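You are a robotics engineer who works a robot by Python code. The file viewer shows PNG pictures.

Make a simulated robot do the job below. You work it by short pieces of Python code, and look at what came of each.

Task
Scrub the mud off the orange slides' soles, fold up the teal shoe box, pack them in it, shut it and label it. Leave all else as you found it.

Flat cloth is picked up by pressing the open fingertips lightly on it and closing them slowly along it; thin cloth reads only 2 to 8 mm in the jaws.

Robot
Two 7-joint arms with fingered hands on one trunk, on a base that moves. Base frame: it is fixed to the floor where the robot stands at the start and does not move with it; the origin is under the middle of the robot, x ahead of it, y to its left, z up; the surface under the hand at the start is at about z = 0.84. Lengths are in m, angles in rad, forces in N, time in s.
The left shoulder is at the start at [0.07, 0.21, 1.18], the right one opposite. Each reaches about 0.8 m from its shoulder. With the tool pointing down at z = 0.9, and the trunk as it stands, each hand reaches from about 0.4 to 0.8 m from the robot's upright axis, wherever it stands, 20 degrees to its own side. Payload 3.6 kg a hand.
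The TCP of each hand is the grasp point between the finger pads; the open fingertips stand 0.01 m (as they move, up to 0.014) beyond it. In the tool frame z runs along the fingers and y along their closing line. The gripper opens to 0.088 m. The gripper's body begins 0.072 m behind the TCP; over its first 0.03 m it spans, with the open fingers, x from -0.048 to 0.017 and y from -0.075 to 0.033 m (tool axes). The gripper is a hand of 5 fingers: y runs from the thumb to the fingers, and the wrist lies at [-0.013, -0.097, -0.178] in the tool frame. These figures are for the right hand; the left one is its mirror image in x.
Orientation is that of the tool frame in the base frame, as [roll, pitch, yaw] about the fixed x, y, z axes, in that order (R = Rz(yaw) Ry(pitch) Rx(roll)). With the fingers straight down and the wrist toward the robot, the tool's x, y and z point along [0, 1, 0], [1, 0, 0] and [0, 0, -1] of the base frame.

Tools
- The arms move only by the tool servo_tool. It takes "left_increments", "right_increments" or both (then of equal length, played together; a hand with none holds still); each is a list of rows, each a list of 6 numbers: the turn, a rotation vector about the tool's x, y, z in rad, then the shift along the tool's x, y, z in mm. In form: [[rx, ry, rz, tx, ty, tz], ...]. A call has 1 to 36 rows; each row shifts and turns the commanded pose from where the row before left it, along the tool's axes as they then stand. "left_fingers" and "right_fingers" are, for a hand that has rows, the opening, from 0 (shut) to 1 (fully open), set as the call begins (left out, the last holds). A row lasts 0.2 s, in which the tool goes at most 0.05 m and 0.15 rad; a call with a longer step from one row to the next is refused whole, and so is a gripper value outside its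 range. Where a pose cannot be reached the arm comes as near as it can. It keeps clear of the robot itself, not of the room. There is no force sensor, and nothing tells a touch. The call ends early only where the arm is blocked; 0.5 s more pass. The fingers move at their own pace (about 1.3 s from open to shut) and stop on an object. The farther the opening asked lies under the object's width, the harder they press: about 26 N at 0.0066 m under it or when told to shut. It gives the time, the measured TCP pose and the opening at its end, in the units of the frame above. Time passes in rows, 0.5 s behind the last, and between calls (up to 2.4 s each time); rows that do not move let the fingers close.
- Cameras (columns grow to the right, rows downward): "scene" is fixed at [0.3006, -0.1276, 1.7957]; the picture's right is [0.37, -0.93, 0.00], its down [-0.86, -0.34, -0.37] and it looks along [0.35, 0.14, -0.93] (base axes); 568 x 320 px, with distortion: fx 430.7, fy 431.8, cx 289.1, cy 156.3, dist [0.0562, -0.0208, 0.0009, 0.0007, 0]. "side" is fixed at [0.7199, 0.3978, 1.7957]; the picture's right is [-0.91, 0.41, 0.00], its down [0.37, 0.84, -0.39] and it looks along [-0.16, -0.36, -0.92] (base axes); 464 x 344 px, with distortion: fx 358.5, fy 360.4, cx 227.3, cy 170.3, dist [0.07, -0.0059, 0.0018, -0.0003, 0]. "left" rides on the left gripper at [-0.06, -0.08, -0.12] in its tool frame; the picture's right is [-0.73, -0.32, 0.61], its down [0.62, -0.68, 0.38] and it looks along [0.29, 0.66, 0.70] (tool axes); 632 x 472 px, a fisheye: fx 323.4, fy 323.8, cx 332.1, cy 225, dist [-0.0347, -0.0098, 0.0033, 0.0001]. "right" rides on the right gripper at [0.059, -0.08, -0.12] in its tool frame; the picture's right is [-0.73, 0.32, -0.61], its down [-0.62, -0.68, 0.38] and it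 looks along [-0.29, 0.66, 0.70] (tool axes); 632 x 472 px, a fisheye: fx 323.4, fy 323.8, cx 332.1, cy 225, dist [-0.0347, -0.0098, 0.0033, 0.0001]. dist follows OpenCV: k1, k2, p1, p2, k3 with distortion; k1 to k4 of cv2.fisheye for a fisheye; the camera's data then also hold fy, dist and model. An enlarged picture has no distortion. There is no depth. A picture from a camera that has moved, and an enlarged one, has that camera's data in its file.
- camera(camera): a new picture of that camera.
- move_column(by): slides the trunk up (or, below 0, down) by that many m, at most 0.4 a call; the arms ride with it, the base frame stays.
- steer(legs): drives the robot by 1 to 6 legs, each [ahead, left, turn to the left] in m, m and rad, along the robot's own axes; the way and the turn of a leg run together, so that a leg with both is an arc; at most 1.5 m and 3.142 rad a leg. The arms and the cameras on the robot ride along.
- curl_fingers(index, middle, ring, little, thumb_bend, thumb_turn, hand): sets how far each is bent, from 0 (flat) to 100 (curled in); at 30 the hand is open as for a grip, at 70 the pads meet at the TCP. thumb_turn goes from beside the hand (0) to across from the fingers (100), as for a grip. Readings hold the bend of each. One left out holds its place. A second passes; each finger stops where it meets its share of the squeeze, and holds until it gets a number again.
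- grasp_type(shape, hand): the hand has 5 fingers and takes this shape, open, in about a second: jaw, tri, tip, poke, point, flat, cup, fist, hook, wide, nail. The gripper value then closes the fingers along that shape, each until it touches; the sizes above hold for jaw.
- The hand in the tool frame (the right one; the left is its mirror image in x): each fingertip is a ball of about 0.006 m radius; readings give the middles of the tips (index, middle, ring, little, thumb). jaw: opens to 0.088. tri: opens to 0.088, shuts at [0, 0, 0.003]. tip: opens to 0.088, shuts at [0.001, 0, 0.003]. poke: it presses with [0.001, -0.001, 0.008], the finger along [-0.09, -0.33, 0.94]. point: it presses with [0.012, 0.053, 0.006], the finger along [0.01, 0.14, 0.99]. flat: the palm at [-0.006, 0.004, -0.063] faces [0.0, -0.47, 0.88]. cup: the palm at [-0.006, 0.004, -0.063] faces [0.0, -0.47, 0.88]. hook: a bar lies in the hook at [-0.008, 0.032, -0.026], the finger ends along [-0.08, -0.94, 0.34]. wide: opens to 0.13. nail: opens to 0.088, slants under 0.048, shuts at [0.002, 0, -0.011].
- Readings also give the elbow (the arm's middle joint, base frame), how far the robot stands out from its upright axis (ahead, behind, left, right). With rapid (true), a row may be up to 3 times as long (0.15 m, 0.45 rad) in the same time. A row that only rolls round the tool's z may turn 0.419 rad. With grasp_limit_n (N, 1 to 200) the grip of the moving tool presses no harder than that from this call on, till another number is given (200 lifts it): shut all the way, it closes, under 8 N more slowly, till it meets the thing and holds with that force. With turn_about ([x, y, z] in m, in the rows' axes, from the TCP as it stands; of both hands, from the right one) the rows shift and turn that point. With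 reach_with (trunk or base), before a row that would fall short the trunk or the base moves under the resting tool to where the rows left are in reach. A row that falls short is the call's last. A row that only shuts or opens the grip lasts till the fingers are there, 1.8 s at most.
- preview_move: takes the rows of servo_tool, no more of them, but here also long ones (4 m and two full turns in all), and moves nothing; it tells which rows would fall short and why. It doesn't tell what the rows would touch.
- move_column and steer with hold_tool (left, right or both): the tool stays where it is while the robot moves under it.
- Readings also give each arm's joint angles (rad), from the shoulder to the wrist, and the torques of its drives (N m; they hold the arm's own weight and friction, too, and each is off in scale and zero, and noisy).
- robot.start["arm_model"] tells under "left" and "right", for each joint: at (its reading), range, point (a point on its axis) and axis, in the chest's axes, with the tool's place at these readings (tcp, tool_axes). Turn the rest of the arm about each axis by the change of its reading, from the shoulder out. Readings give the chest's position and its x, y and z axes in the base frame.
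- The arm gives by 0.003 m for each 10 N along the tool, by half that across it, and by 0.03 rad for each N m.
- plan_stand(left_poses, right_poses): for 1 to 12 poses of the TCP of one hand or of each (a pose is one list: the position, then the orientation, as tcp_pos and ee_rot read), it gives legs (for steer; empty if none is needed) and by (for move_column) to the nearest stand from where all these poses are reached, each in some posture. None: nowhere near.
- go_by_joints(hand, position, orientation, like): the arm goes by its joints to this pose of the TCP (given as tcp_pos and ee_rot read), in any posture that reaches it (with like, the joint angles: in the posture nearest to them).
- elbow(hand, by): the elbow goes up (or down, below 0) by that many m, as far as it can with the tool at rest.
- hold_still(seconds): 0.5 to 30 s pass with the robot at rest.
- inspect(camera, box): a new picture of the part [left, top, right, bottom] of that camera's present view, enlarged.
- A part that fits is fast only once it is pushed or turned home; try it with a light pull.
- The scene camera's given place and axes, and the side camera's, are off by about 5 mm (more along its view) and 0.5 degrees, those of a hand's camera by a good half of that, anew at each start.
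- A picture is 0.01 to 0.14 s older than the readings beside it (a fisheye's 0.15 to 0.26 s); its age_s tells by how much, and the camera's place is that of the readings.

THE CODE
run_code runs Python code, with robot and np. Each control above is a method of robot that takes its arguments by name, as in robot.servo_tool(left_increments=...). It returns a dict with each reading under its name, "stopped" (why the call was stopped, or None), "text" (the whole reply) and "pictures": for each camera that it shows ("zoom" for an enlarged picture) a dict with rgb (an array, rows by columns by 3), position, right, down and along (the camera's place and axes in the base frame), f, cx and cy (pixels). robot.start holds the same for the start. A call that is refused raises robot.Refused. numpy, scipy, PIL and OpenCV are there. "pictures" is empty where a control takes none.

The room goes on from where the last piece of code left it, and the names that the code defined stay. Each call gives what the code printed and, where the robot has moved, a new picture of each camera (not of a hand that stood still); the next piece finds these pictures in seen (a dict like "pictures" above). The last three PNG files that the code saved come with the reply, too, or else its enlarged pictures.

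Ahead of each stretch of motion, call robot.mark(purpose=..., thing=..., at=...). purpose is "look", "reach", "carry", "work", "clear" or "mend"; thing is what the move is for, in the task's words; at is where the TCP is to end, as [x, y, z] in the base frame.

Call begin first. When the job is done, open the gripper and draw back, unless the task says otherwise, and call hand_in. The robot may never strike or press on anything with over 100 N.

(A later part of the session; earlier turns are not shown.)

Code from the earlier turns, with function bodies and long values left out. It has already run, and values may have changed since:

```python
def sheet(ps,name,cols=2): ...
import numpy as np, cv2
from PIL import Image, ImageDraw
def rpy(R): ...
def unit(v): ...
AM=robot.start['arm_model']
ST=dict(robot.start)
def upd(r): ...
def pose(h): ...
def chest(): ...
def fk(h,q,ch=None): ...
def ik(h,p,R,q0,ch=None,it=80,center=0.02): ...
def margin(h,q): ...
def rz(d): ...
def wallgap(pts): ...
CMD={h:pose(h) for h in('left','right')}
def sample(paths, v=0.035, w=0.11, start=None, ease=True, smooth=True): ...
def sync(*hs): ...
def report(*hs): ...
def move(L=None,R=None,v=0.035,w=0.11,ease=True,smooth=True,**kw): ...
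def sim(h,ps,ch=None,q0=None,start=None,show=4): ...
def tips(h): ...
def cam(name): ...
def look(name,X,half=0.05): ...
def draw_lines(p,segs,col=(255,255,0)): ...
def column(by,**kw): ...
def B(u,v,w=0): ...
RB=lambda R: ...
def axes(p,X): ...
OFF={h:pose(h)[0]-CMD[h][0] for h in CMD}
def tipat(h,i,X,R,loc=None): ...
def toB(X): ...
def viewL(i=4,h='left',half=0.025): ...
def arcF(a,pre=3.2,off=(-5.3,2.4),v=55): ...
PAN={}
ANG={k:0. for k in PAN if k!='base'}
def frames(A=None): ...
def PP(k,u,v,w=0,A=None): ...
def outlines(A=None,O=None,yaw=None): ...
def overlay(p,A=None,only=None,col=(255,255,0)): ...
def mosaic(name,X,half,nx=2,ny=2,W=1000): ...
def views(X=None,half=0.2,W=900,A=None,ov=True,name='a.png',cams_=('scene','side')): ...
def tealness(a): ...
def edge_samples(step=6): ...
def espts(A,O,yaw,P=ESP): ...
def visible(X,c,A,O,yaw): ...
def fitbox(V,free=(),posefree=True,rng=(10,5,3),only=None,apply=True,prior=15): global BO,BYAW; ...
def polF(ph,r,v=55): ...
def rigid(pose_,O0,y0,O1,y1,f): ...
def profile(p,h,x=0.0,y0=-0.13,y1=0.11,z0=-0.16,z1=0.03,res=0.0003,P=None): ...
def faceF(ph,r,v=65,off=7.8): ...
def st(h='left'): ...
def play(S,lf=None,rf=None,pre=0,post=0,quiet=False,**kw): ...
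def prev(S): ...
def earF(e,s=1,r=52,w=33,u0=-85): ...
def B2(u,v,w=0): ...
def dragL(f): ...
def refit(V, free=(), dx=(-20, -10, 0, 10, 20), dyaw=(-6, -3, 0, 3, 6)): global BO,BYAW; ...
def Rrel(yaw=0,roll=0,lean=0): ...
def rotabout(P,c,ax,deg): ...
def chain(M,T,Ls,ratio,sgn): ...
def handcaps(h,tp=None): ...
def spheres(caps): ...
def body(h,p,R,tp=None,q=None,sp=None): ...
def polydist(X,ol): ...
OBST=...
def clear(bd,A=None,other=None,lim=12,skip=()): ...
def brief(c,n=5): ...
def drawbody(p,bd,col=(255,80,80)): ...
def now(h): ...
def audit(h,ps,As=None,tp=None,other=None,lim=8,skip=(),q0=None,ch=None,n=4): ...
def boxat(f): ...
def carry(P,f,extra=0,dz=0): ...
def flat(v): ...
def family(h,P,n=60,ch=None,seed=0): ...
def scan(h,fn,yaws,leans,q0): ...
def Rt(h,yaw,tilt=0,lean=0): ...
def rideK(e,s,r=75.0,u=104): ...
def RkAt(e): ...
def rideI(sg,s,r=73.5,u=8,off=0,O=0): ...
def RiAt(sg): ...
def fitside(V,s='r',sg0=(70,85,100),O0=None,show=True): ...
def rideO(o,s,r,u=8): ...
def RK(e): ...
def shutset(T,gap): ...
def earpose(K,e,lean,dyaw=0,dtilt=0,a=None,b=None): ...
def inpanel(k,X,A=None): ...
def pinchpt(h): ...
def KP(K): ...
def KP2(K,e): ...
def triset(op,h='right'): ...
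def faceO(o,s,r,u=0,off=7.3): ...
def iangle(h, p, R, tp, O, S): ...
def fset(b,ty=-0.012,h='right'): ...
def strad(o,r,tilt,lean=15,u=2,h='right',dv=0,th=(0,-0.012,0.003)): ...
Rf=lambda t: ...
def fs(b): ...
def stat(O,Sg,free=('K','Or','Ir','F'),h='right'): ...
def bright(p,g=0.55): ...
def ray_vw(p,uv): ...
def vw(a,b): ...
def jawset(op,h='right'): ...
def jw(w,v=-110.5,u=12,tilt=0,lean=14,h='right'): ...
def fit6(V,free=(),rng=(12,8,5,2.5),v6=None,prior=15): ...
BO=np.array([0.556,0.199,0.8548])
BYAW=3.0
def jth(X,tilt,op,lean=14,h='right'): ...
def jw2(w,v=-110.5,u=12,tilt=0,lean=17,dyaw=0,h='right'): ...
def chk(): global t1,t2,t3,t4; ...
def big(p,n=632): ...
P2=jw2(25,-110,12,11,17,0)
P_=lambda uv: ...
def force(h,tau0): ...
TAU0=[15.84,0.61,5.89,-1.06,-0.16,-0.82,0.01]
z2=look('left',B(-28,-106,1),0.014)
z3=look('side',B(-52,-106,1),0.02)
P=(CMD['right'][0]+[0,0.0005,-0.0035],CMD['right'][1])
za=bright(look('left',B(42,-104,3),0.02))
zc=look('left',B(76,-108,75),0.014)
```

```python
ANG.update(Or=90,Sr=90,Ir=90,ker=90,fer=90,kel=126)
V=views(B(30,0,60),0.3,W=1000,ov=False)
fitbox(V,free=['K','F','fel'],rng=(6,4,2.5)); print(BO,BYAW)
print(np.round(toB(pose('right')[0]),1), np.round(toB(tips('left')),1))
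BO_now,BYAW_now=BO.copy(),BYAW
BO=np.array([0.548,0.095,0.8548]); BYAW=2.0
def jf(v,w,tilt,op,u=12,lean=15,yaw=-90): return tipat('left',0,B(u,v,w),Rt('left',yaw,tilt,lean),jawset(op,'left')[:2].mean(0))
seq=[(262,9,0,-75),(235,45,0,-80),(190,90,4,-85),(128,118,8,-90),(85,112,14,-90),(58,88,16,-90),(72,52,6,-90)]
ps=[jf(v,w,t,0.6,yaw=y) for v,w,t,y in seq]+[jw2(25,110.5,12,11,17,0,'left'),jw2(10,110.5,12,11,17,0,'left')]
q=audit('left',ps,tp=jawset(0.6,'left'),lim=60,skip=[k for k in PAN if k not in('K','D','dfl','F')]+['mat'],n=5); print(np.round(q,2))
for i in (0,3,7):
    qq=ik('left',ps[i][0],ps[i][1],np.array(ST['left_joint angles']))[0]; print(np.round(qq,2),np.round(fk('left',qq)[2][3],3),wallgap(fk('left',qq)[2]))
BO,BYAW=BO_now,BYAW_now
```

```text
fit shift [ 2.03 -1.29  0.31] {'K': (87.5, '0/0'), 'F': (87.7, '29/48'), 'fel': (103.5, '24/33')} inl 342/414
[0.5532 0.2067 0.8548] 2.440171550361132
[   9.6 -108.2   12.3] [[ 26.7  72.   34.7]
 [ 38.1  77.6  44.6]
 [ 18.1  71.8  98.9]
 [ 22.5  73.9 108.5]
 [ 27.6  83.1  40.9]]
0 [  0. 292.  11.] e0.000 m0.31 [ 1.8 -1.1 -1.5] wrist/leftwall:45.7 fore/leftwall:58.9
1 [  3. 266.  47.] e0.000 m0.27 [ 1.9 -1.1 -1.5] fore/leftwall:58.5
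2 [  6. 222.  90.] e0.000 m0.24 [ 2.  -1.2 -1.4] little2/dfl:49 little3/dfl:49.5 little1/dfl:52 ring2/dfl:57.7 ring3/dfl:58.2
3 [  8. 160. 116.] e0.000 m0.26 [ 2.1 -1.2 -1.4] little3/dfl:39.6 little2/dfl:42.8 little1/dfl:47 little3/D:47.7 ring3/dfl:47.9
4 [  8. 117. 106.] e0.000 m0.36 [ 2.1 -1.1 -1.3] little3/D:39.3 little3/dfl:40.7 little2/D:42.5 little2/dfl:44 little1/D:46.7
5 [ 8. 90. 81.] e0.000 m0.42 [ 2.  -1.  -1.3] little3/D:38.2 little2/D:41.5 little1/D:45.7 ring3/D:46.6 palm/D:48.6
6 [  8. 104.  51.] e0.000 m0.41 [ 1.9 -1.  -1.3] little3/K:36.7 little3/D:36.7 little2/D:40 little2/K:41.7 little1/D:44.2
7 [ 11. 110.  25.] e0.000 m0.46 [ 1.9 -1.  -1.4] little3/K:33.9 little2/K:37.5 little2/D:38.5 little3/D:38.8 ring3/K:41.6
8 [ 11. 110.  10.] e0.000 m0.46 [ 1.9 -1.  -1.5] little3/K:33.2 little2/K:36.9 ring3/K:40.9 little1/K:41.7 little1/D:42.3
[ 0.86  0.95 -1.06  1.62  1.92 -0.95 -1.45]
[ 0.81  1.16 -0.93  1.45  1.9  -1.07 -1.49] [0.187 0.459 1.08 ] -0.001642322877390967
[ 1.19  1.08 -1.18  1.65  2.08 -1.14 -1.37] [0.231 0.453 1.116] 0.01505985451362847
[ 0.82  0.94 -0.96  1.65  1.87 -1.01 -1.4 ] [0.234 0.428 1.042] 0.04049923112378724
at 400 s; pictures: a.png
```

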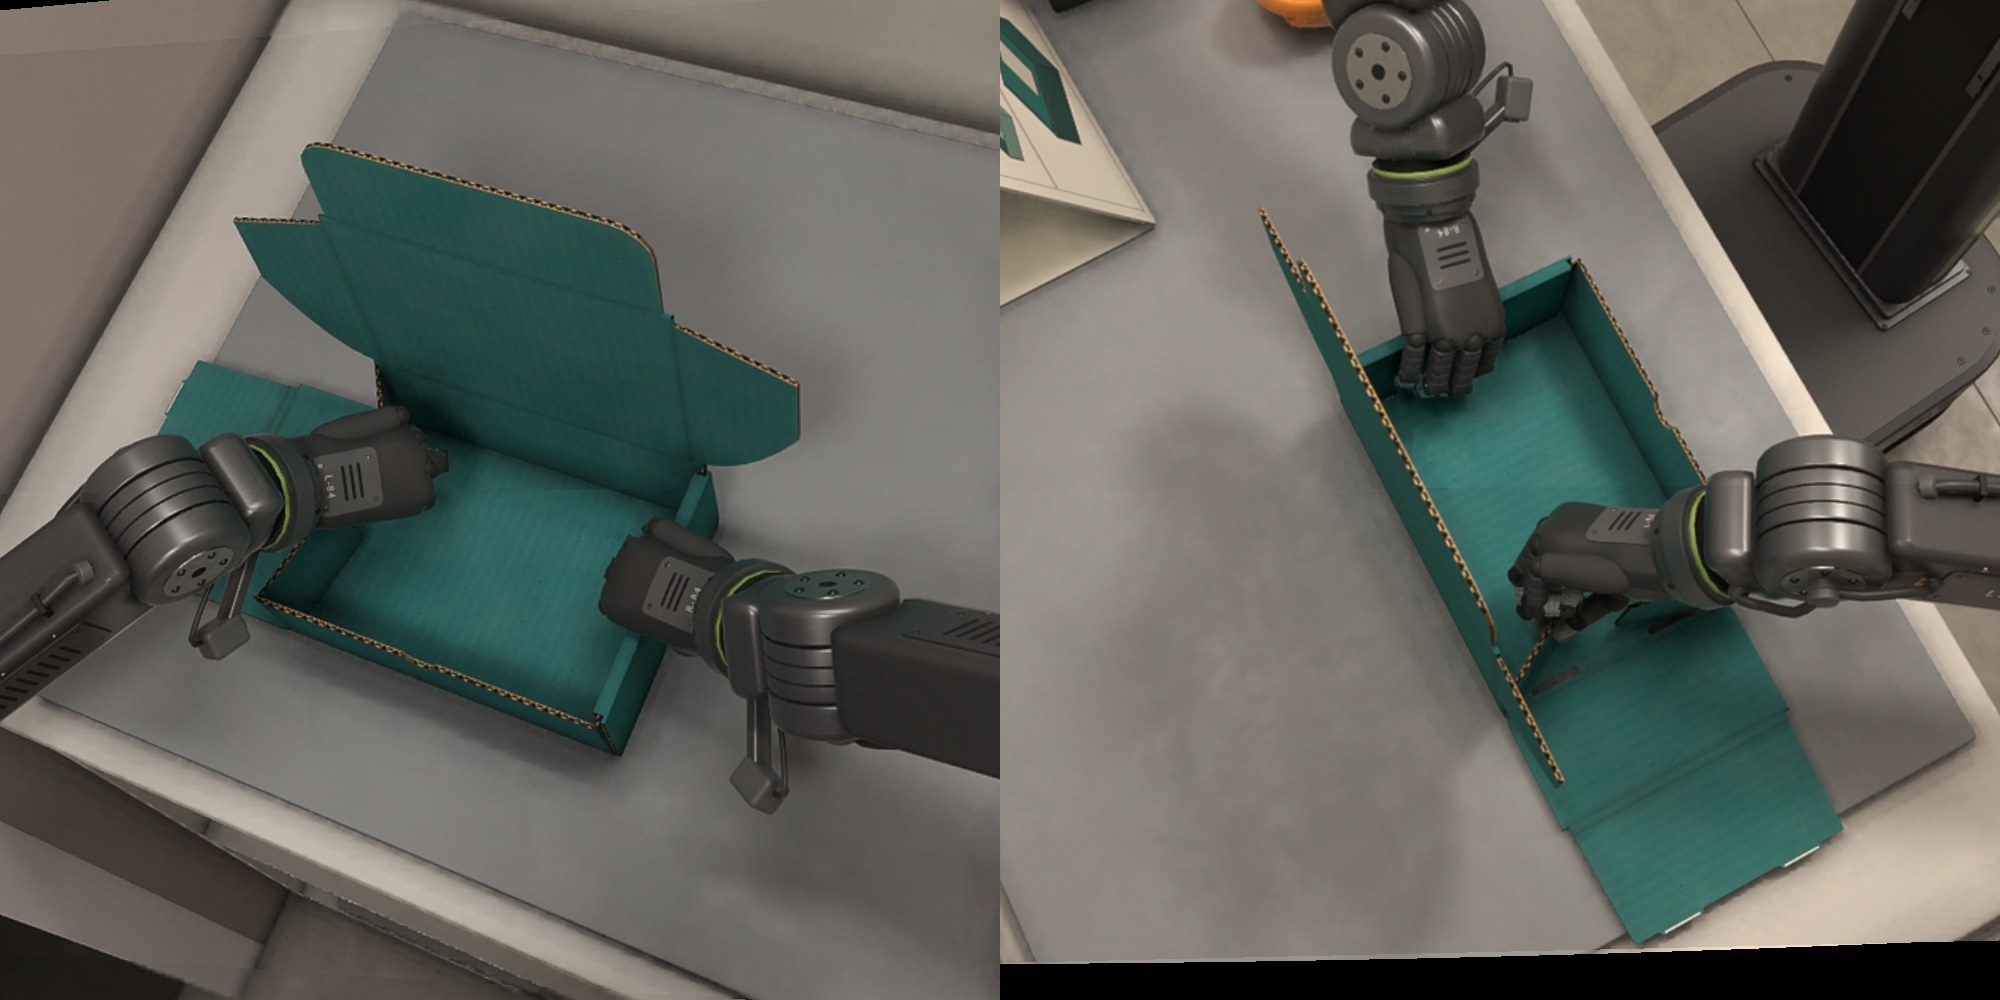

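```python
import inspect as _i
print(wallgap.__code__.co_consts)
cp,cR=chest(); qL=np.array(ST['left_joint angles']); qR=np.array(ST['right_joint angles'])
def run(h,ps,q,ch,start):
    S=sample({h:ps},start={h:start})[h]; out=[9,9,0]; Q=[]
    for p,R in S:
        q,ep,er=ik(h,p,R,q,ch,it=12); out=[min(out[0],margin(h,q)),min(out[1],wallgap(fk(h,q,ch)[2])),max(out[2],ep+er/4)]; Q.append(q)
    return np.round(out,3),Q
for dz in (0,0.06,0.11):
  for bx,by in((0.548,0.095),(0.57,0.075)):
    for ln in (10,18):
        ch=(cp+[0,0,dz],cR); BO=np.array([bx,by,0.8548]); BYAW=2.0
        ps=[jf(230,110,0,0.6,yaw=-65,lean=25)]+[jf(v,w,t,0.6,yaw=y,lean=ln) for v,w,t,y in seq]+[jw2(25,110.5,12,11,17,0,'left'),jw2(10,110.5,12,11,17,0,'left')]
        o,Q=run('left',ps,qL,ch,CMD['left'])
        o2,Q2=run('right',[jw2(12,-108.2,9.6,11,17),jw2(12,-108.2,9.6,21,17)],qR,ch,CMD['right'])
        print(dz,bx,by,ln,'L',o,np.round(Q[-1],1),'R',o2,np.round(Q2[-1],1))
BO,BYAW=BO_now,BYAW_now
```

```text
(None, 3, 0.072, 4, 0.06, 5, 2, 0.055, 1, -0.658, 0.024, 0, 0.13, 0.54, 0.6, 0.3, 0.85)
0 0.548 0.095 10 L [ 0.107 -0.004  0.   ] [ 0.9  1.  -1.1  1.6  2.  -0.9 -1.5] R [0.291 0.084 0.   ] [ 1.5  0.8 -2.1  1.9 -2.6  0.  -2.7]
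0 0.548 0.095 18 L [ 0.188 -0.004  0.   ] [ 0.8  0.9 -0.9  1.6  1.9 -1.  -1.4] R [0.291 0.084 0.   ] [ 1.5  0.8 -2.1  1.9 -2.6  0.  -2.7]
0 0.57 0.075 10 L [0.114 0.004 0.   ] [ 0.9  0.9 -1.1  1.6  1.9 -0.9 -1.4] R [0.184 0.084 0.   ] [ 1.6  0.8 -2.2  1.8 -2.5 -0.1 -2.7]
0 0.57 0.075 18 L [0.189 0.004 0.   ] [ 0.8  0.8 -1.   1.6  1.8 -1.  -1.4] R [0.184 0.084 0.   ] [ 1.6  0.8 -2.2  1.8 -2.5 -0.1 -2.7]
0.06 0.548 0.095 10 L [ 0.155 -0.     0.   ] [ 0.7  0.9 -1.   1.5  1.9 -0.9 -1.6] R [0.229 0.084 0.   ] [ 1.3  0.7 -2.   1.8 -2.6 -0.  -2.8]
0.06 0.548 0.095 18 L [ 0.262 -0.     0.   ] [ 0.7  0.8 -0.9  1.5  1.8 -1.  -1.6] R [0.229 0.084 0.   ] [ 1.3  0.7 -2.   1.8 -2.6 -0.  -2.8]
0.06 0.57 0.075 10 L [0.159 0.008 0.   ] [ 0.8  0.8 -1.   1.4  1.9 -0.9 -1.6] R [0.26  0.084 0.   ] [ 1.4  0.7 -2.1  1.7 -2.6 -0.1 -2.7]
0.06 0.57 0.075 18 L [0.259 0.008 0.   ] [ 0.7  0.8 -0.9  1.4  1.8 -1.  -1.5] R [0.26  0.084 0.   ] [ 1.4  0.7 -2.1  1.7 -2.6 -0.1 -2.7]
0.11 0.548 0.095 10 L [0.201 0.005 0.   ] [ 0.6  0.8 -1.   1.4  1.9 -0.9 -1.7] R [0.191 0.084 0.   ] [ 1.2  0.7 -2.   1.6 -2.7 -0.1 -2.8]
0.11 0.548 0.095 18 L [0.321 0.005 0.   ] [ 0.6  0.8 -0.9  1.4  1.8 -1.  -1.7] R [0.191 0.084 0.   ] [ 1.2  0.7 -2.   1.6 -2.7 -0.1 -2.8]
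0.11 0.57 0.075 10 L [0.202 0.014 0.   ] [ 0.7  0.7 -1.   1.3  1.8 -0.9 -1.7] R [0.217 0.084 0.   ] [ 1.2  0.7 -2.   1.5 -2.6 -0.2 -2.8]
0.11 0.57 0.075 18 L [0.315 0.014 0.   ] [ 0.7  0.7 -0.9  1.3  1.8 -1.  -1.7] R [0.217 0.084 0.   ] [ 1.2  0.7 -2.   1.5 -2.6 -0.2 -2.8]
at 400 s; pictures: none, as the robot has not moved
```

```python
robot.mark(purpose='clear',thing='shoe box: left back ear',at=list(map(float,CMD['left'][0]+[0,0,0.12])))
P=(CMD['left'][0]+[-0.002,0.002,0.012],CMD['left'][1])
move(L=[P],v=0.005,lf=0.26,grasp_limit_n=200)
r=upd(robot.move_column(by=0.11,hold_tool='right')); print(r['text'][:300])
report(); sync()
upd(robot.grasp_type(shape='jaw',hand='left'))
V=views(B(30,0,60),0.3,W=1000,ov=False); ANG['kel']=103
fitbox(V,free=['K','F','fel','kel'],rng=(12,6,4,2.5)); print(BO,BYAW); print(np.round(toB(pose('right')[0]),1),ST['chest position'])
sheet([overlay(p) for p in V],'a.png')
```

```text
left tcp [0.5771 0.2869 0.9072] off mm [ 1.1 -0.4 -0.3] rot [0.002 0.001 0.004] open 0.0229 q [ 0.65  1.05 -0.75  1.96  1.01 -0.91 -0.68] elbow [0.1914, 0.4461, 1.0458] gap 0.02
clock: 403.8
left_tcp_pos: [0.5765, 0.2884, 1.0177]
left_ee_rot: [-3.056, -0.595, 0.477]
left_opening: 0.023
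left_shape: tri
left_bend: [60.0, 60.0, 95.0, 96.0, 60.0, 100.0]
left_fingertips: [[-0.0072, 0.017, 0.0034], [0.0066, 0.0169, 0.0028], [0.0211, -0.0055, -0.0466], [0.0308, -0.007, -0.0524], [
left tcp [0.5765 0.2884 1.0177] off mm [  0.5   1.1 110.2] rot [0.002 0.001 0.004] open 0.023 q [ 0.65  1.05 -0.75  1.96  1.01 -0.91 -0.67] elbow [0.1908, 0.4457, 1.1534] gap 0.02
right tcp [0.5677 0.0989 0.867 ] off mm [ 0.8 -0.6  0.4] rot [ 0.012 -0.004  0.005] open 0.0101 q [ 1.35  0.27 -2.12  1.45 -2.57  0.15 -2.59] elbow [0.4766, -0.2558, 1.1961] gap 0.11
fit shift [-1.28 -2.46 -0.17] {'K': (84.7, '0/0'), 'F': (87.4, '42/62'), 'fel': (102.3, '18/30'), 'kel': (116.4, '2/5')} inl 197/385
[0.5519 0.2042 0.8548] 2.265717655431012
[  11.5 -105.9   12.2] [0.0797, -0.0439, 1.2779]
at 405 s; pictures: scene, left, side, a.png
```

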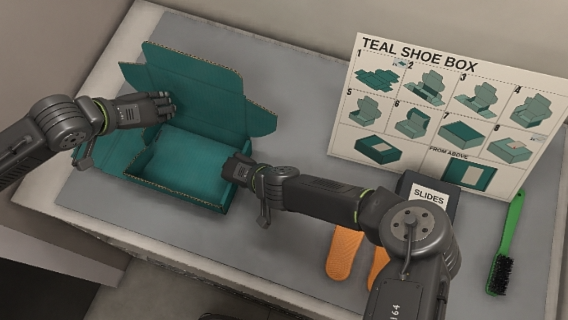

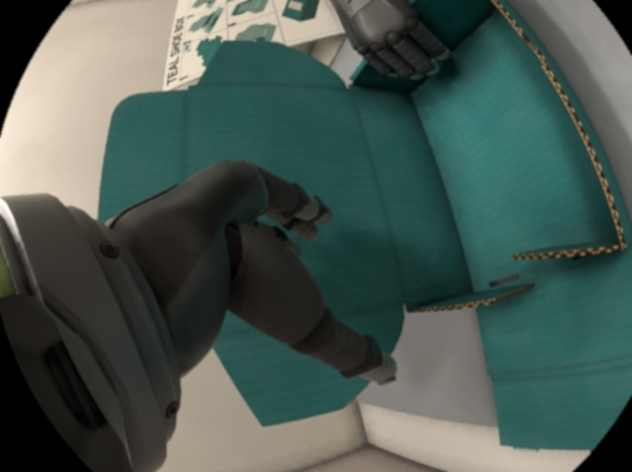

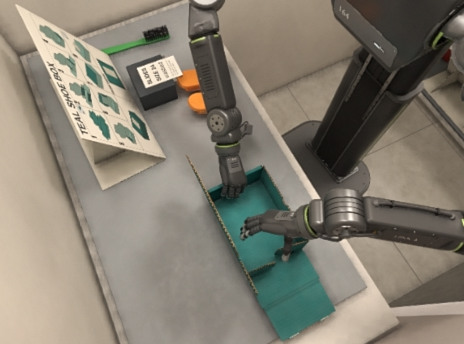

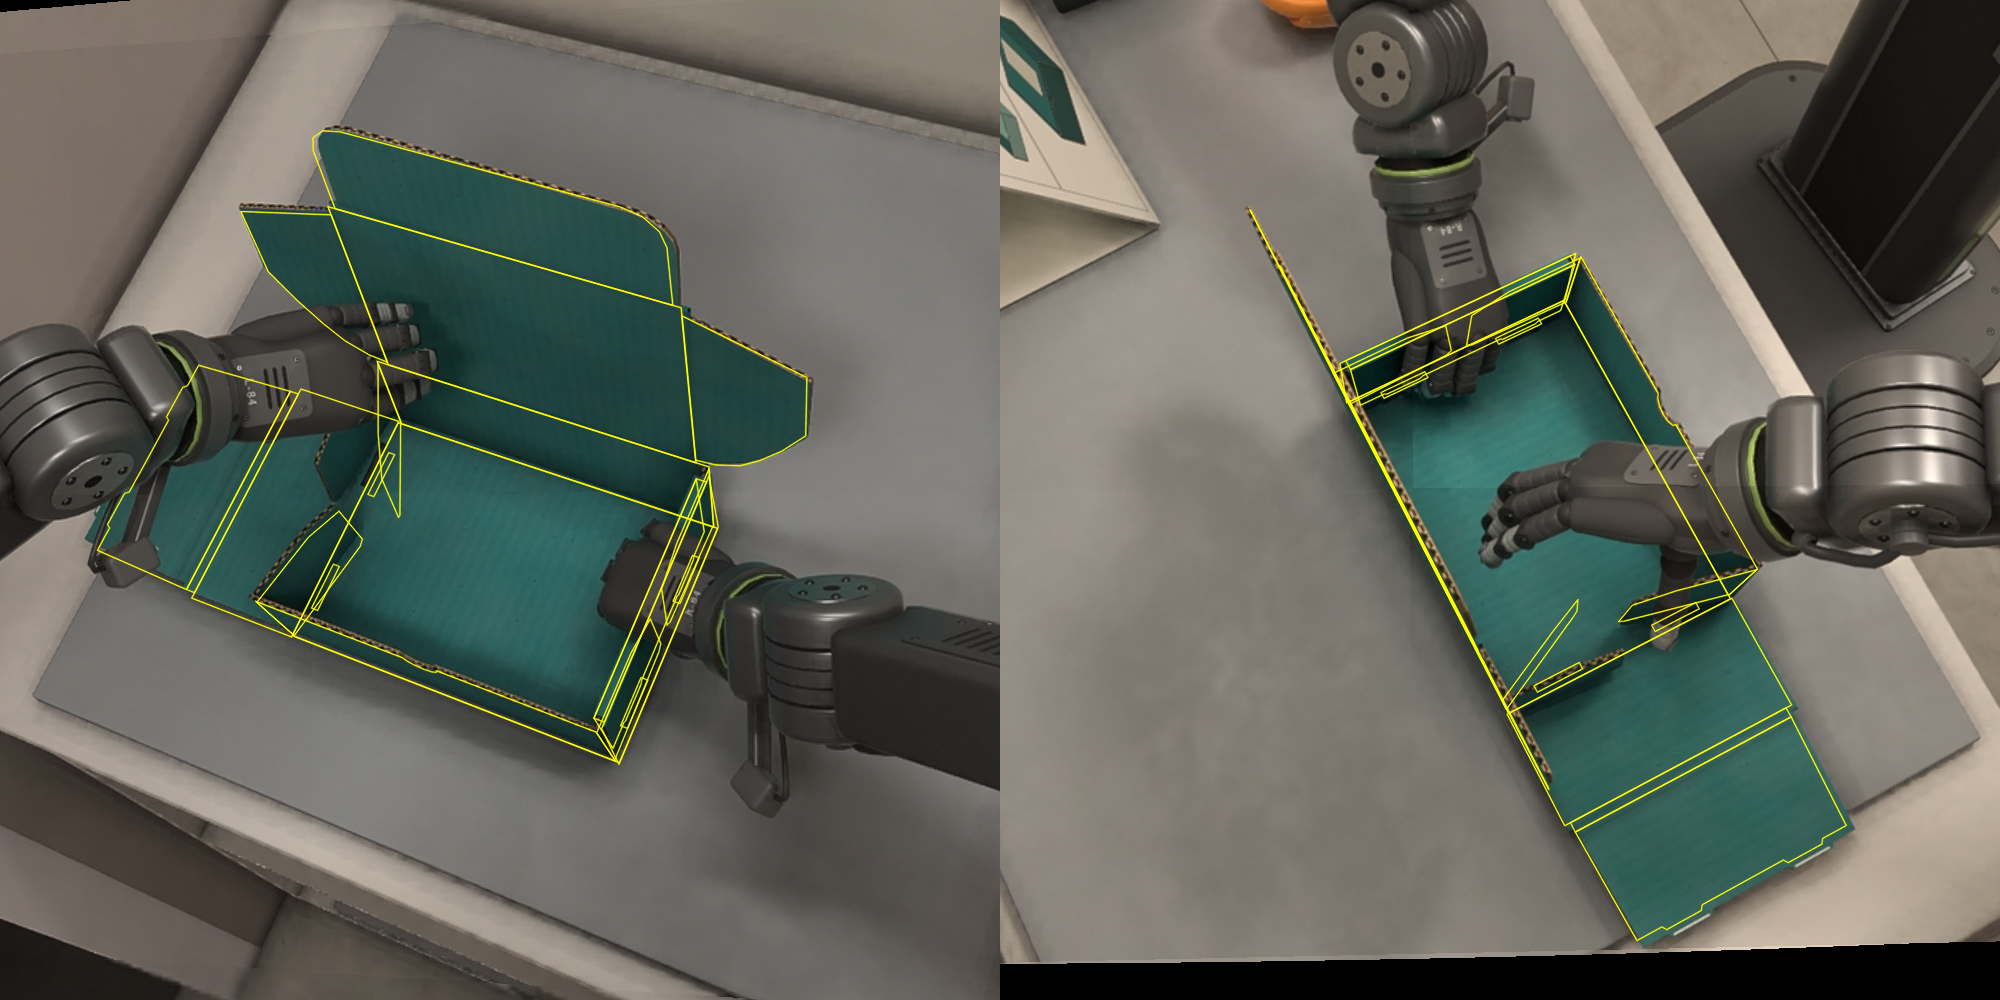

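```python
V=views(B(30,0,60),0.3,W=1000,ov=False); ANG['kel']=86
out=fit6(V,free=['K','F','fel','kel','Ol'],v6=[1,1,0,1.5,0,3],rng=(8,5,2.5))
sheet([draw_lines(p,out[2],(255,255,0)) for p in V],'a.png')
sheet([bright(look('left',B(10,-105,10),0.09)),bright(look('side',B(-45,-106,1),0.05))],'b.png'); print(force('right',TAU0),ST['right_opening'])
```

```text
dx dy dyaw roll pitch dz [ 1.73  3.7   0.33  1.98 -0.2   1.41] {'K': (85.2, '0/0'), 'F': (86.1, '39/62'), 'fel': (102.8, '37/45'), 'kel': (85.7, '17/30'), 'Ol': (2.9, '29/36')} inl 335/445
[ 3.4 -0.6  7.9] 0.0101
at 405 s; pictures: a.png, b.png
```

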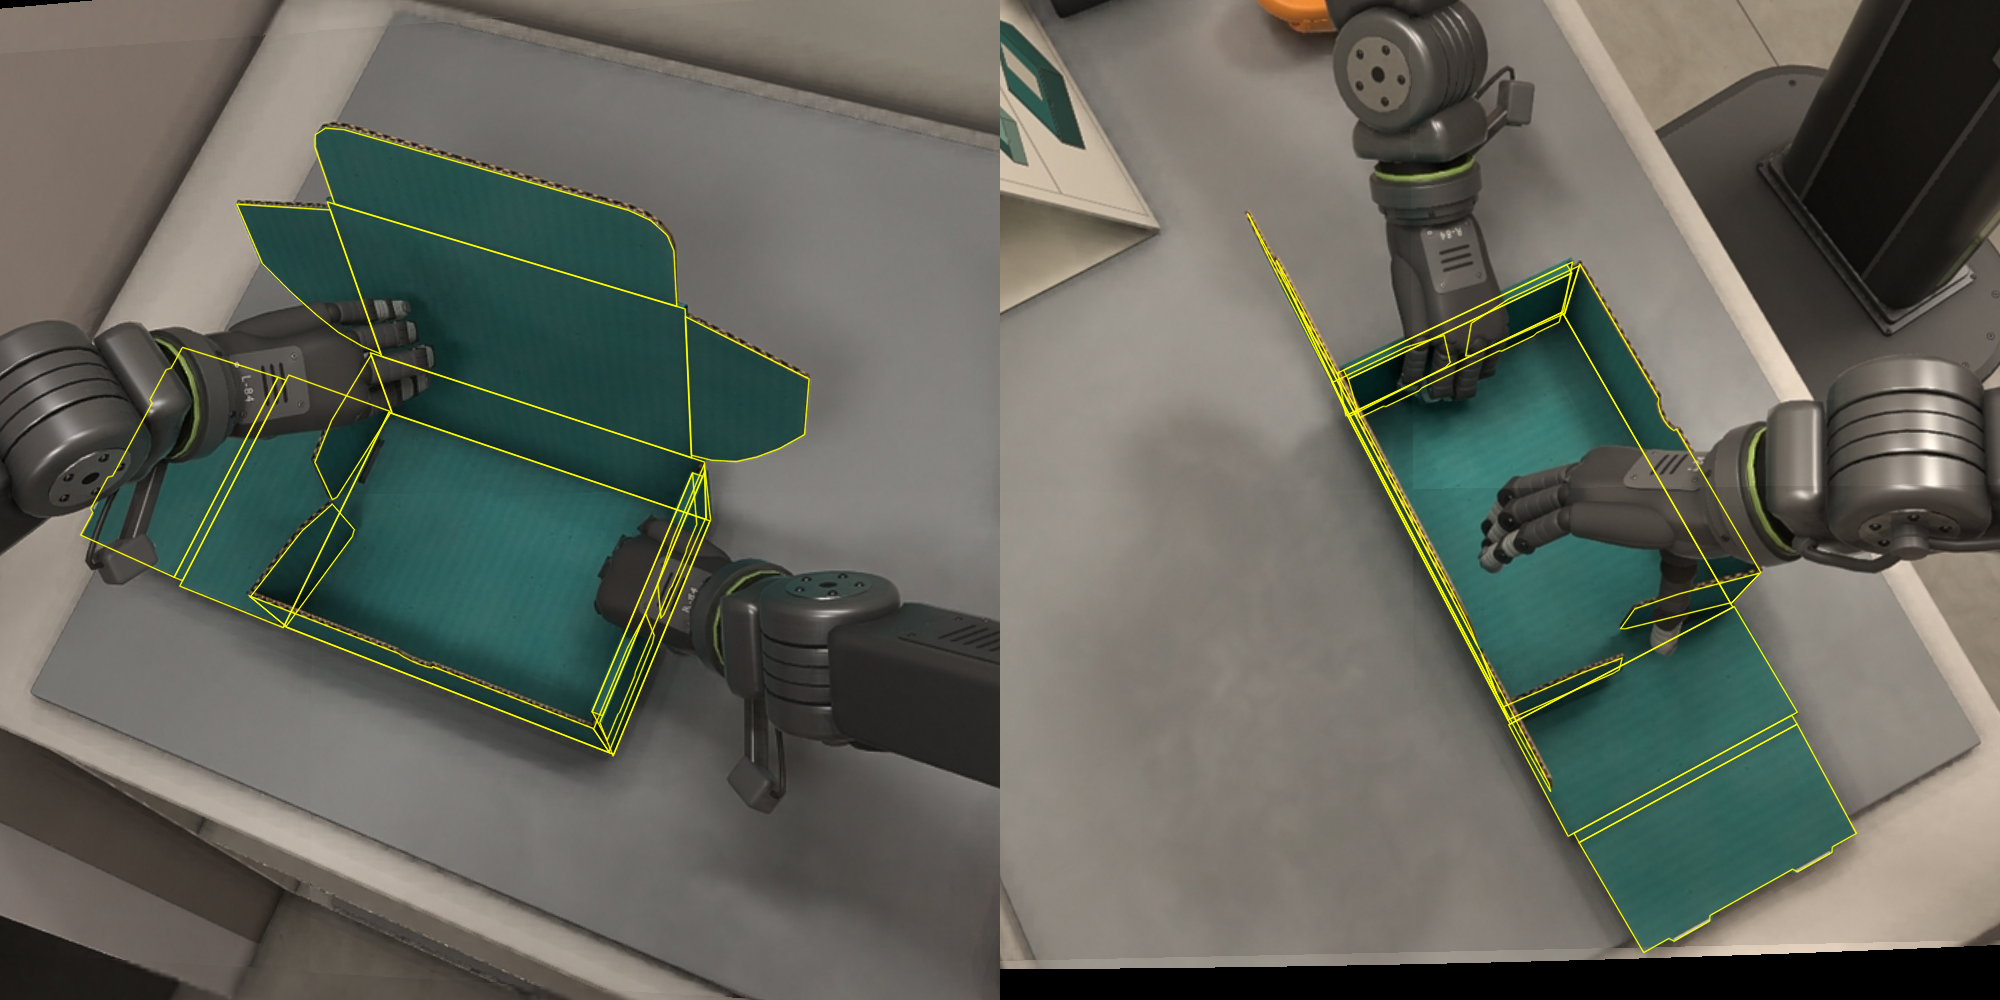

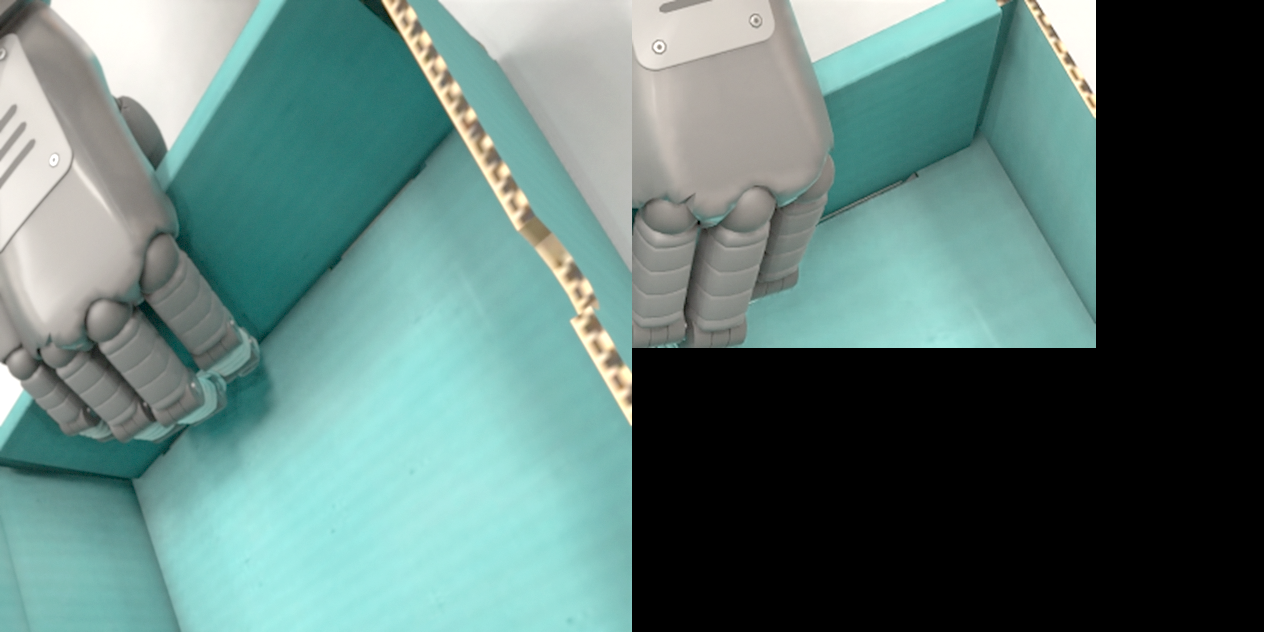

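```python
BO=np.array([0.5534,0.2070,0.8548]); BYAW=2.6; ANG.update(K=85.2,F=86.3,fel=102.8,kel=85.7,Ol=2.5)
edge=B(0,-114.3,-2.6); ax_u=unit(B(1,0,0)-B(0,0,0)); sh=np.array([0.565-BO[0],0.080-BO[1],0])
PR0=CMD['right']; PRr=rotabout(PR0,edge,ax_u,7); PR=(PRr[0]+sh,PRr[1]); PRflat=rotabout((PR0[0]+sh,PR0[1]),edge+sh,ax_u,-2)
BO=BO+sh
PLh=jf(296,62,0,0.6,u=5,yaw=-72,lean=14); PLm=jf(280,135,0,0.6,u=5,yaw=-66,lean=24)
S=sample({'left':[PLm,PLh],'right':[(PR0[0]+sh*0.75+(PRr[0]-PR0[0])*0.5,rotabout(PR0,edge,ax_u,3.5)[1]),PR]},v=0.016,w=0.06)
audit('right',S['right'][::3]+[PR],lim=40,skip=list(PAN)+['mat'])
audit('left',S['left'][::3]+[PLh],tp=jawset(0.6,'left'),lim=60,skip=list(PAN)+['mat'])
sim('left',[PLm,PLh]); prev(S)
```

```text
0 [ 4.  9. 12.] e0.000 m0.33 [-2.5  0.1 -2.6] 
1 [  6. -37.  12.] e0.000 m0.30 [-2.6  0.1 -2.7] 
2 [  8. -72.  12.] e0.000 m0.28 [-2.6  0.  -2.7] cam/slideA:30.1
3 [  9. -97.  13.] e0.000 m0.26 [-2.6 -0.1 -2.7] cam/slideA:7.4 bracket/slideA:18.4 flange/slideA:29.3 wrist/slideA:37.5
4 [   9. -110.   13.] e0.000 m0.25 [-2.6 -0.1 -2.7] cam/slideA:-0.8 bracket/slideA:10.2 flange/slideA:17.8 wrist/slideA:33.4
5 [   9. -110.   13.] e0.000 m0.25 [-2.6 -0.1 -2.7] cam/slideA:-0.8 bracket/slideA:10.2 flange/slideA:17.8 wrist/slideA:33.4
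0 [ 17. 219. 163.] e0.000 m0.54 [ 1.1 -0.9 -0.7] 
1 [ -2. 271. 155.] e0.000 m0.63 [ 1.4 -0.8 -1. ] fore/leftwall:50.8
2 [-12. 305. 140.] e0.000 m0.61 [ 1.7 -0.8 -1.2] fore/leftwall:48.6
3 [-11. 320. 109.] e0.000 m0.47 [ 1.8 -0.9 -1.4] wrist/leftwall:45.4 fore/leftwall:58.2
4 [ -8. 326.  64.] e0.000 m0.36 [ 1.8 -1.  -1.6] wrist/leftwall:30.8 fore/leftwall:44
5 [ -8. 326.  64.] e0.000 m0.37 [ 1.9 -1.  -1.6] wrist/leftwall:30.8 fore/leftwall:44
   left [0.539 0.387 0.992] e 0.000 0.00 m 0.58 g 0.00 [ 0.56  1.24 -0.7   1.68  1.69 -0.83 -1.26]
   left [0.542 0.405 0.919] e 0.000 0.00 m 0.34 g -0.01 [ 0.64  1.03 -0.77  1.28  1.81 -1.07 -1.57]
left worst err 0.000 0.00 margin 0.34 gap -0.01
13 rows; every row is in reach
at 405 s; pictures: scene, side
```

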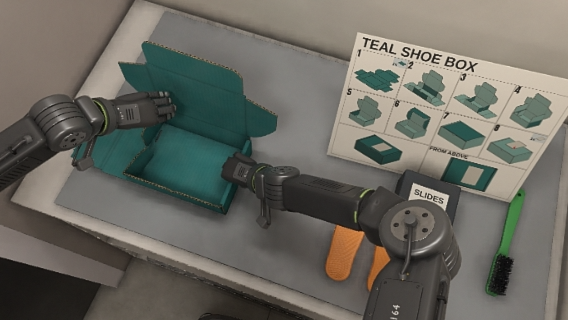

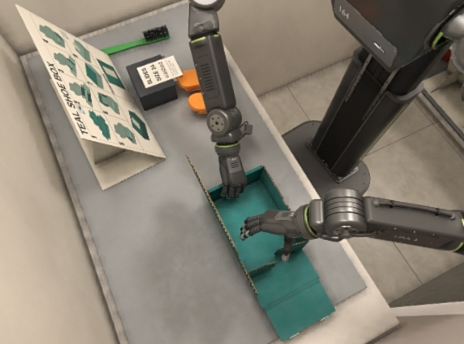

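```python
for k,y in(('slideA',-0.175),('slideB',-0.264)):
    OBST.pop(k,None)
    for j,(x0,x1,zt) in enumerate(((0.438,0.485,0.886),(0.485,0.53,0.905),(0.53,0.585,0.927))): OBST[k+str(j)]=(np.array([(x0+x1)/2,y,(zt+0.85)/2]),np.array([(x1-x0)/2,0.031,(zt-0.85)/2]))
def swivel(h,q,dz,ch=None):
    p,R=fk(h,q,ch)[:2]; z0=fk(h,q,ch)[2][3][2]
    for i in range(400):
        P,Rr,pts,axs=fk(h,q,ch); J=np.vstack([np.cross(axs,P-pts).T,axs.T]); n=np.linalg.svd(J)[2][-1]
        ez=np.cross(axs[:3],pts[3]-pts[:3])[:,2]@n[:3]; d=z0+dz-pts[3][2]
        if abs(d)<0.001 or margin(h,q)<0.03: break
        q=ik(h,p,R,q+n*np.sign(ez*d)*0.01,ch,it=3,center=0)[0]
    return q
qL=np.array(ST['left_joint angles'])
full=[PLm,PLh]+[jf(v,w,t,0.6,u=5 if v>200 else 12,yaw=y,lean=17) for v,w,t,y in [(280,10,0,-74)]+seq]+[jw2(25,110.5,12,11,17,0,'left'),jw2(10,110.5,12,11,17,0,'left')]
for dz in (0,-0.03,-0.05,-0.07):
    q=swivel('left',qL,dz); o,Q=run('left',full,q,None,CMD['left']); Q=np.array(Q); print(dz,np.round(fk('left',q)[2][3],3),o,'j6 min',Q[:,5].min().round(2),np.round(Q[-1],2))
audit('right',[PR],lim=40,skip=list(PAN)+['mat'])
```

```text
0 [0.193 0.444 1.156] [ 0.304 -0.005  0.   ] j6 min -1.11 [ 0.64  0.7  -0.91  1.32  1.79 -0.96 -1.67]
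-0.03 [0.19  0.43  1.126] [ 0.25  -0.005  0.   ] j6 min -1.16 [ 0.61  0.68 -0.84  1.32  1.74 -0.99 -1.66]
-0.05 [0.19  0.417 1.107] [ 0.226 -0.005  0.   ] j6 min -1.19 [ 0.59  0.67 -0.81  1.32  1.72 -1.01 -1.66]
-0.07 [0.191 0.401 1.086] [ 0.199 -0.005  0.   ] j6 min -1.22 [ 0.59  0.66 -0.8   1.32  1.71 -1.01 -1.66]
0 [   9. -110.   13.] e0.000 m0.25 [-2.6 -0.1 -2.7] flange/slideA2:15.6 cam/slideA1:19.2 bracket/slideA2:20.8 cam/slideA2:24.2
at 405 s; pictures: none, as the robot has not moved
```

```python
import inspect
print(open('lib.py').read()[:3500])
ps=[cam(n) for n in('scene','side','left','right')]
Image.fromarray(ps[0]['rgb']).resize((1136,640),Image.LANCZOS).save('a.png')
Image.fromarray(ps[1]['rgb']).resize((928,688),Image.LANCZOS).save('b.png')
Image.fromarray(np.hstack([ps[2]['rgb'],ps[3]['rgb']])).save('c.png')
```

```text
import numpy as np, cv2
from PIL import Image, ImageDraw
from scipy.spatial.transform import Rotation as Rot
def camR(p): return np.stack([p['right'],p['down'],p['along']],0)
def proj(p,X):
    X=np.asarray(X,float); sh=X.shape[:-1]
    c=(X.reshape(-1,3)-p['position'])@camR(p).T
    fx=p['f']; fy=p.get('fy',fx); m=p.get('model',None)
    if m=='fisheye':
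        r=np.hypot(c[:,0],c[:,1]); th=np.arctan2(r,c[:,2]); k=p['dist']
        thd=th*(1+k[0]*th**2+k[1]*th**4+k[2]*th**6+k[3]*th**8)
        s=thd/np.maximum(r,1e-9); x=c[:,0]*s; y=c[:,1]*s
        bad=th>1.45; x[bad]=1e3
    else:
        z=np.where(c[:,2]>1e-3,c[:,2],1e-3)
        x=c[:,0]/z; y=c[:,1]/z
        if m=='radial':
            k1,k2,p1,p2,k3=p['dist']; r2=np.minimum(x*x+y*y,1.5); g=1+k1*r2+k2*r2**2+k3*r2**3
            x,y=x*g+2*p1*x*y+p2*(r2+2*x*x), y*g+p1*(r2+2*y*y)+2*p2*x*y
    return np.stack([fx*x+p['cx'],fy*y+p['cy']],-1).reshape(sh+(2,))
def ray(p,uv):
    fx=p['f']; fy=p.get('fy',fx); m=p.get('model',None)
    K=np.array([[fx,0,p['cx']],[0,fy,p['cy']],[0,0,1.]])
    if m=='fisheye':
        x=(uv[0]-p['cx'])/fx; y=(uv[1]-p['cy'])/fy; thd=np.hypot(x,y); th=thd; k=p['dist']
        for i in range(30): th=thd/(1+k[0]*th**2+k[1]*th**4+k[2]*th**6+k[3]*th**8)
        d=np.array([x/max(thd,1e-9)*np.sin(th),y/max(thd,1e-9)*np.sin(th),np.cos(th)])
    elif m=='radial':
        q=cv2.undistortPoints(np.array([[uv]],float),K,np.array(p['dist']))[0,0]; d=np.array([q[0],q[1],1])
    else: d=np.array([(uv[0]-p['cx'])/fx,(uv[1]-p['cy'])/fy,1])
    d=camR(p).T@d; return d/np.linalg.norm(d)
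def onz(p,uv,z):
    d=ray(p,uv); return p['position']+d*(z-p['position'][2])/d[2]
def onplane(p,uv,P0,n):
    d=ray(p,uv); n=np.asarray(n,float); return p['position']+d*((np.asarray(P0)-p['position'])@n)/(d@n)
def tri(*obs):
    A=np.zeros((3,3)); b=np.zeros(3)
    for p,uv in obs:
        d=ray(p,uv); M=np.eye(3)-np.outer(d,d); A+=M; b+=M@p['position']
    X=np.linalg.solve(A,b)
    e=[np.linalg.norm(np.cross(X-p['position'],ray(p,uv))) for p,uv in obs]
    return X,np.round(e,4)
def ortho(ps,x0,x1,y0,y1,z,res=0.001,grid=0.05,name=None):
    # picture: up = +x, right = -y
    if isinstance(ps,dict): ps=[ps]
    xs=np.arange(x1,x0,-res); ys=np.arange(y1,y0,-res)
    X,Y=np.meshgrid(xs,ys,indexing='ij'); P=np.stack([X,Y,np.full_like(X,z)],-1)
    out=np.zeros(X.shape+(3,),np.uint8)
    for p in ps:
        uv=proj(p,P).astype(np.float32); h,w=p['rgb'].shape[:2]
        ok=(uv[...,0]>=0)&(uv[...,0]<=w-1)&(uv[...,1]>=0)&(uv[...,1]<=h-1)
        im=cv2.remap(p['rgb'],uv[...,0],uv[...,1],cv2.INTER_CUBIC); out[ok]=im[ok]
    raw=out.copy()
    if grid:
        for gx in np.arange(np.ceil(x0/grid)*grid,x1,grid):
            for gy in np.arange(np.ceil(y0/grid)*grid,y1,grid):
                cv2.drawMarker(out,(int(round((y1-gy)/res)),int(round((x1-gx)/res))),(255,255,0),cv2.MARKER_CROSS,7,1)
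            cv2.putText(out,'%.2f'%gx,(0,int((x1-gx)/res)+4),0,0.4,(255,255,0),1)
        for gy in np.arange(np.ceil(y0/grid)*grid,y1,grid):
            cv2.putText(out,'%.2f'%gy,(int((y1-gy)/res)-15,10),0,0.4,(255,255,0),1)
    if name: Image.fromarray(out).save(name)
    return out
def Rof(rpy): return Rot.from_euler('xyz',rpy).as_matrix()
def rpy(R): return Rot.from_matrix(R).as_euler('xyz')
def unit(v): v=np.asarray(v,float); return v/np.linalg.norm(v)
at 405 s; pictures: a.png, b.png, c.png
```

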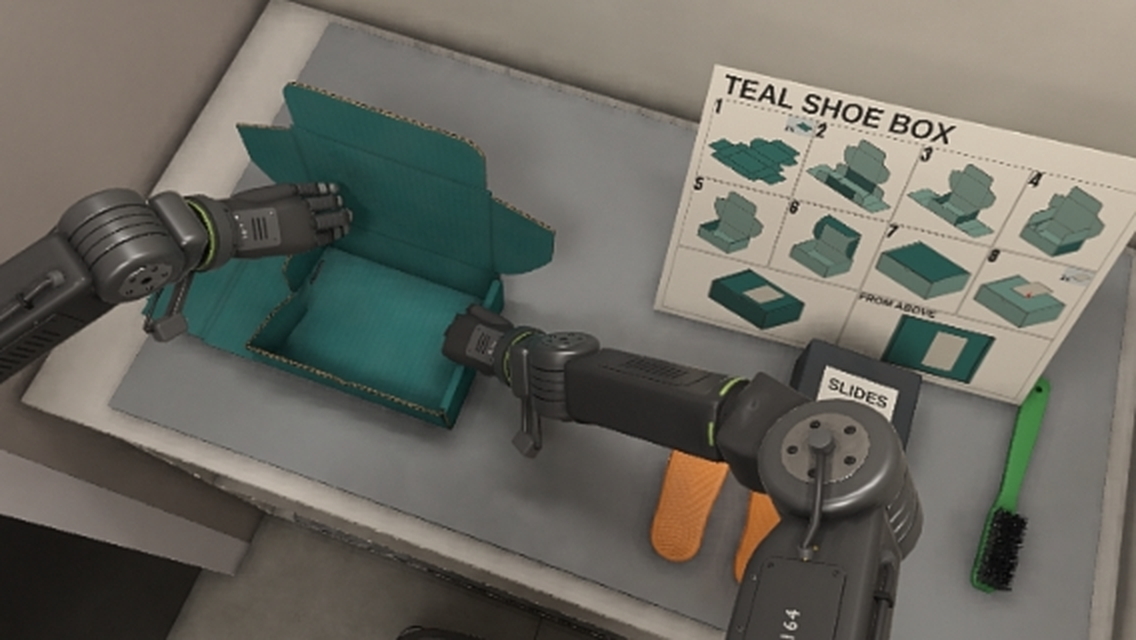

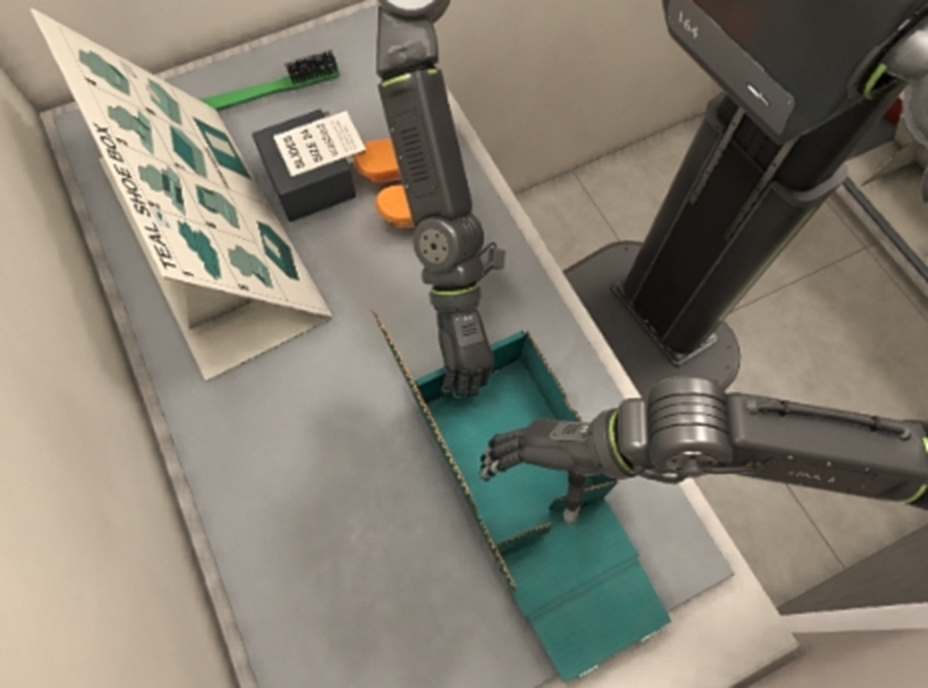

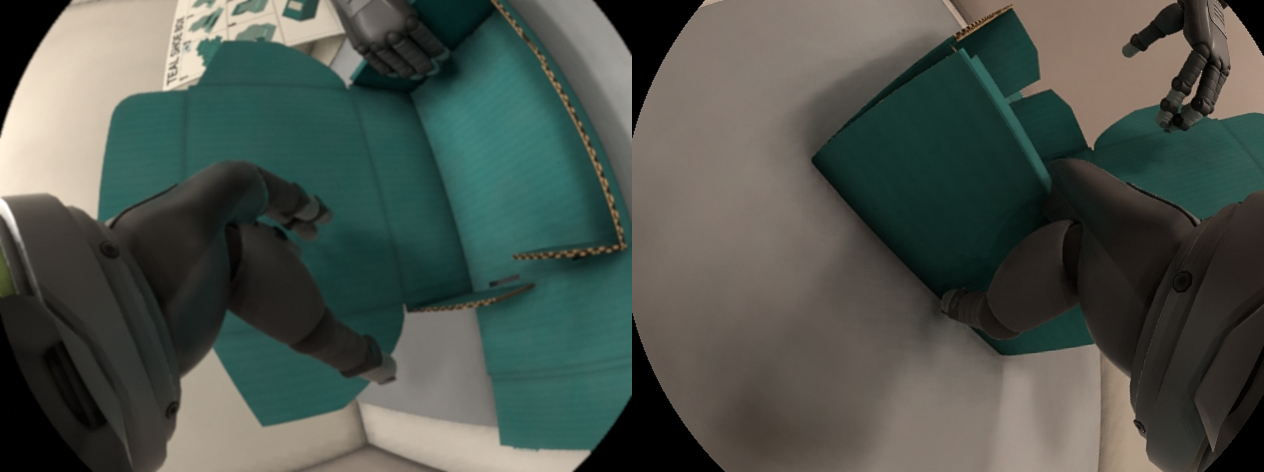

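```python
print(BO,BYAW,sh,OFF)
for n in('PR0','PR','PRflat','PLm','PLh'):
    P=globals()[n]; print(n,np.round(P[0],4),np.round(np.degrees(rpy(P[1])),1))
print({k:round(v,1) for k,v in ANG.items()})
print(ST['text'] if 'text' in ST else '', [k for k in ST])
for h in('left','right'): print(h,AM[h]['range'],ST[h+'_joint angles'])
```

```text
[0.565  0.08   0.8548] 2.6 [ 0.0116 -0.127   0.    ] {'left': array([0.0008, 0.0002, 0.0003]), 'right': array([ 0.0005, -0.0005,  0.0005])}
PR0 [0.5677 0.0989 0.867 ] [170.2  15.4 178.6]
PR [ 0.5794 -0.0299  0.8676] [162.9  14.8 176.7]
PRflat [ 0.5793 -0.0276  0.8668] [172.2  15.5 179.1]
PLm [0.5393 0.3873 0.9914] [180.  -24.   26.6]
PLh [0.5419 0.4051 0.9189] [180.  -14.   20.6]
{'F': 86.3, 'K': 85.2, 'D': 0, 'T': 0, 'fel': 102.8, 'kel': 85.7, 'dfl': 0.0, 'Ol': 2.5, 'Sl': 0.0, 'Il': 0.0, 'fer': 90, 'ker': 90, 'dfr': 0, 'Or': 90, 'Sr': 90, 'Ir': 90}
clock: 0.0
left_tcp_pos: [0.4562, 0.3396, 1.0198]
left_ee_rot: [3.141, 0.002, 1.57]
left_opening: 0.0874
left_shape: jaw
left_bend: [30.0, 30.0, 30.0, 30.0, 30.0, 97.0]
left_fingertips: [[-0.005, 0.0489, 0.0018], [0.0091, 0.0502, 0.0035], [0.023, 0.0497, 0.0008], [0.0361, 0.0481, -0.0152], [0.0001, -0.0508, 0.001]]
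left_joint angles: [0.412, 1.391, -0.255, 2.213, 1.121, -1.3, 0.707]
left_joint torques: [5.3, 7.6, 5.23, 0.39, -0.34, 0.44, -0.05]
left_elbow: [0.123, 0.5117, 1.135]
right_tcp_pos: [0.5894, -0.0281, 1.0764]
right_ee_rot: [-3.139, 0.002, 1.571]
right_opening: 0.0877
right_shape: jaw
right_bend: [30.0, 30.0, 30.0, 30.0, 30.0, 97.0]
right_fingertips: [[0.0047, 0.0487, 0.0019], [-0.0087, 0.0511, 0.0029], [-0.0224, 0.05, 0.0], [-0.0355, 0.0477, -0.0154], [0.0005, -0.0502, 0.0012]]
right_joint angles: [1.744, 0.403, -1.56, 1.602, -2.018, 1.412, -1.909]
right_joint torques: [16.46, 0.04, 6.01, -1.21, -0.51, -0.32, -0.03]
right_elbow: [0.3588, -0.3048, 1.2326]
trunk travel left (down, up): [-0.716, 0.224]
robot x, y, heading: [0.0, -0.0018, 0.004]
stands out: [0.654, 0.267, 0.584, 0.363]
chest position: [0.0025, 0.002, 1.1783]
chest axes: [[1.0, 0.0, -0.0027], [0.0, 1.0, -0.0012], [0.0027, 0.0012, 1.0]] ['stopped', 'text', 'clock', 'left_tcp_pos', 'left_ee_rot', 'left_opening', 'left_shape', 'left_bend', 'left_fingertips', 'left_joint angles', 'left_joint torques', 'left_elbow', 'right_tcp_pos', 'right_ee_rot', 'right_opening', 'right_shape', 'right_bend', 'right_fingertips', 'right_joint angles', 'right_joint torques', 'right_elbow', 'trunk travel left (down, up)', 'robot x, y, heading', 'stands out', 'chest position', 'chest axes', 'pictures', 'arm_model', "right joints allow a turn about the tool's z of", "left joints allow a turn about the tool's z of", 'right hand out of reach, approached as far as the arm can', 'stopped in row 3 (right hand)']
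left [[-1.15192, 2.96706], [-0.40143, 2.56563], [-2.56563, 2.56563], [0.03491, 2.51327], [-2.86234, 2.86234], [-1.41372, 1.41372], [-3.00197, 3.00197]] [0.648, 1.051, -0.75, 1.96, 1.012, -0.913, -0.672]
right [[-1.15192, 2.96706], [-0.40143, 2.56563], [-2.56563, 2.56563], [0.03491, 2.51327], [-2.86234, 2.86234], [-1.41372, 1.41372], [-3.00197, 3.00197]] [1.353, 0.271, -2.124, 1.45, -2.571, 0.152, -2.587]
at 405 s; pictures: none, as the robot has not moved
```

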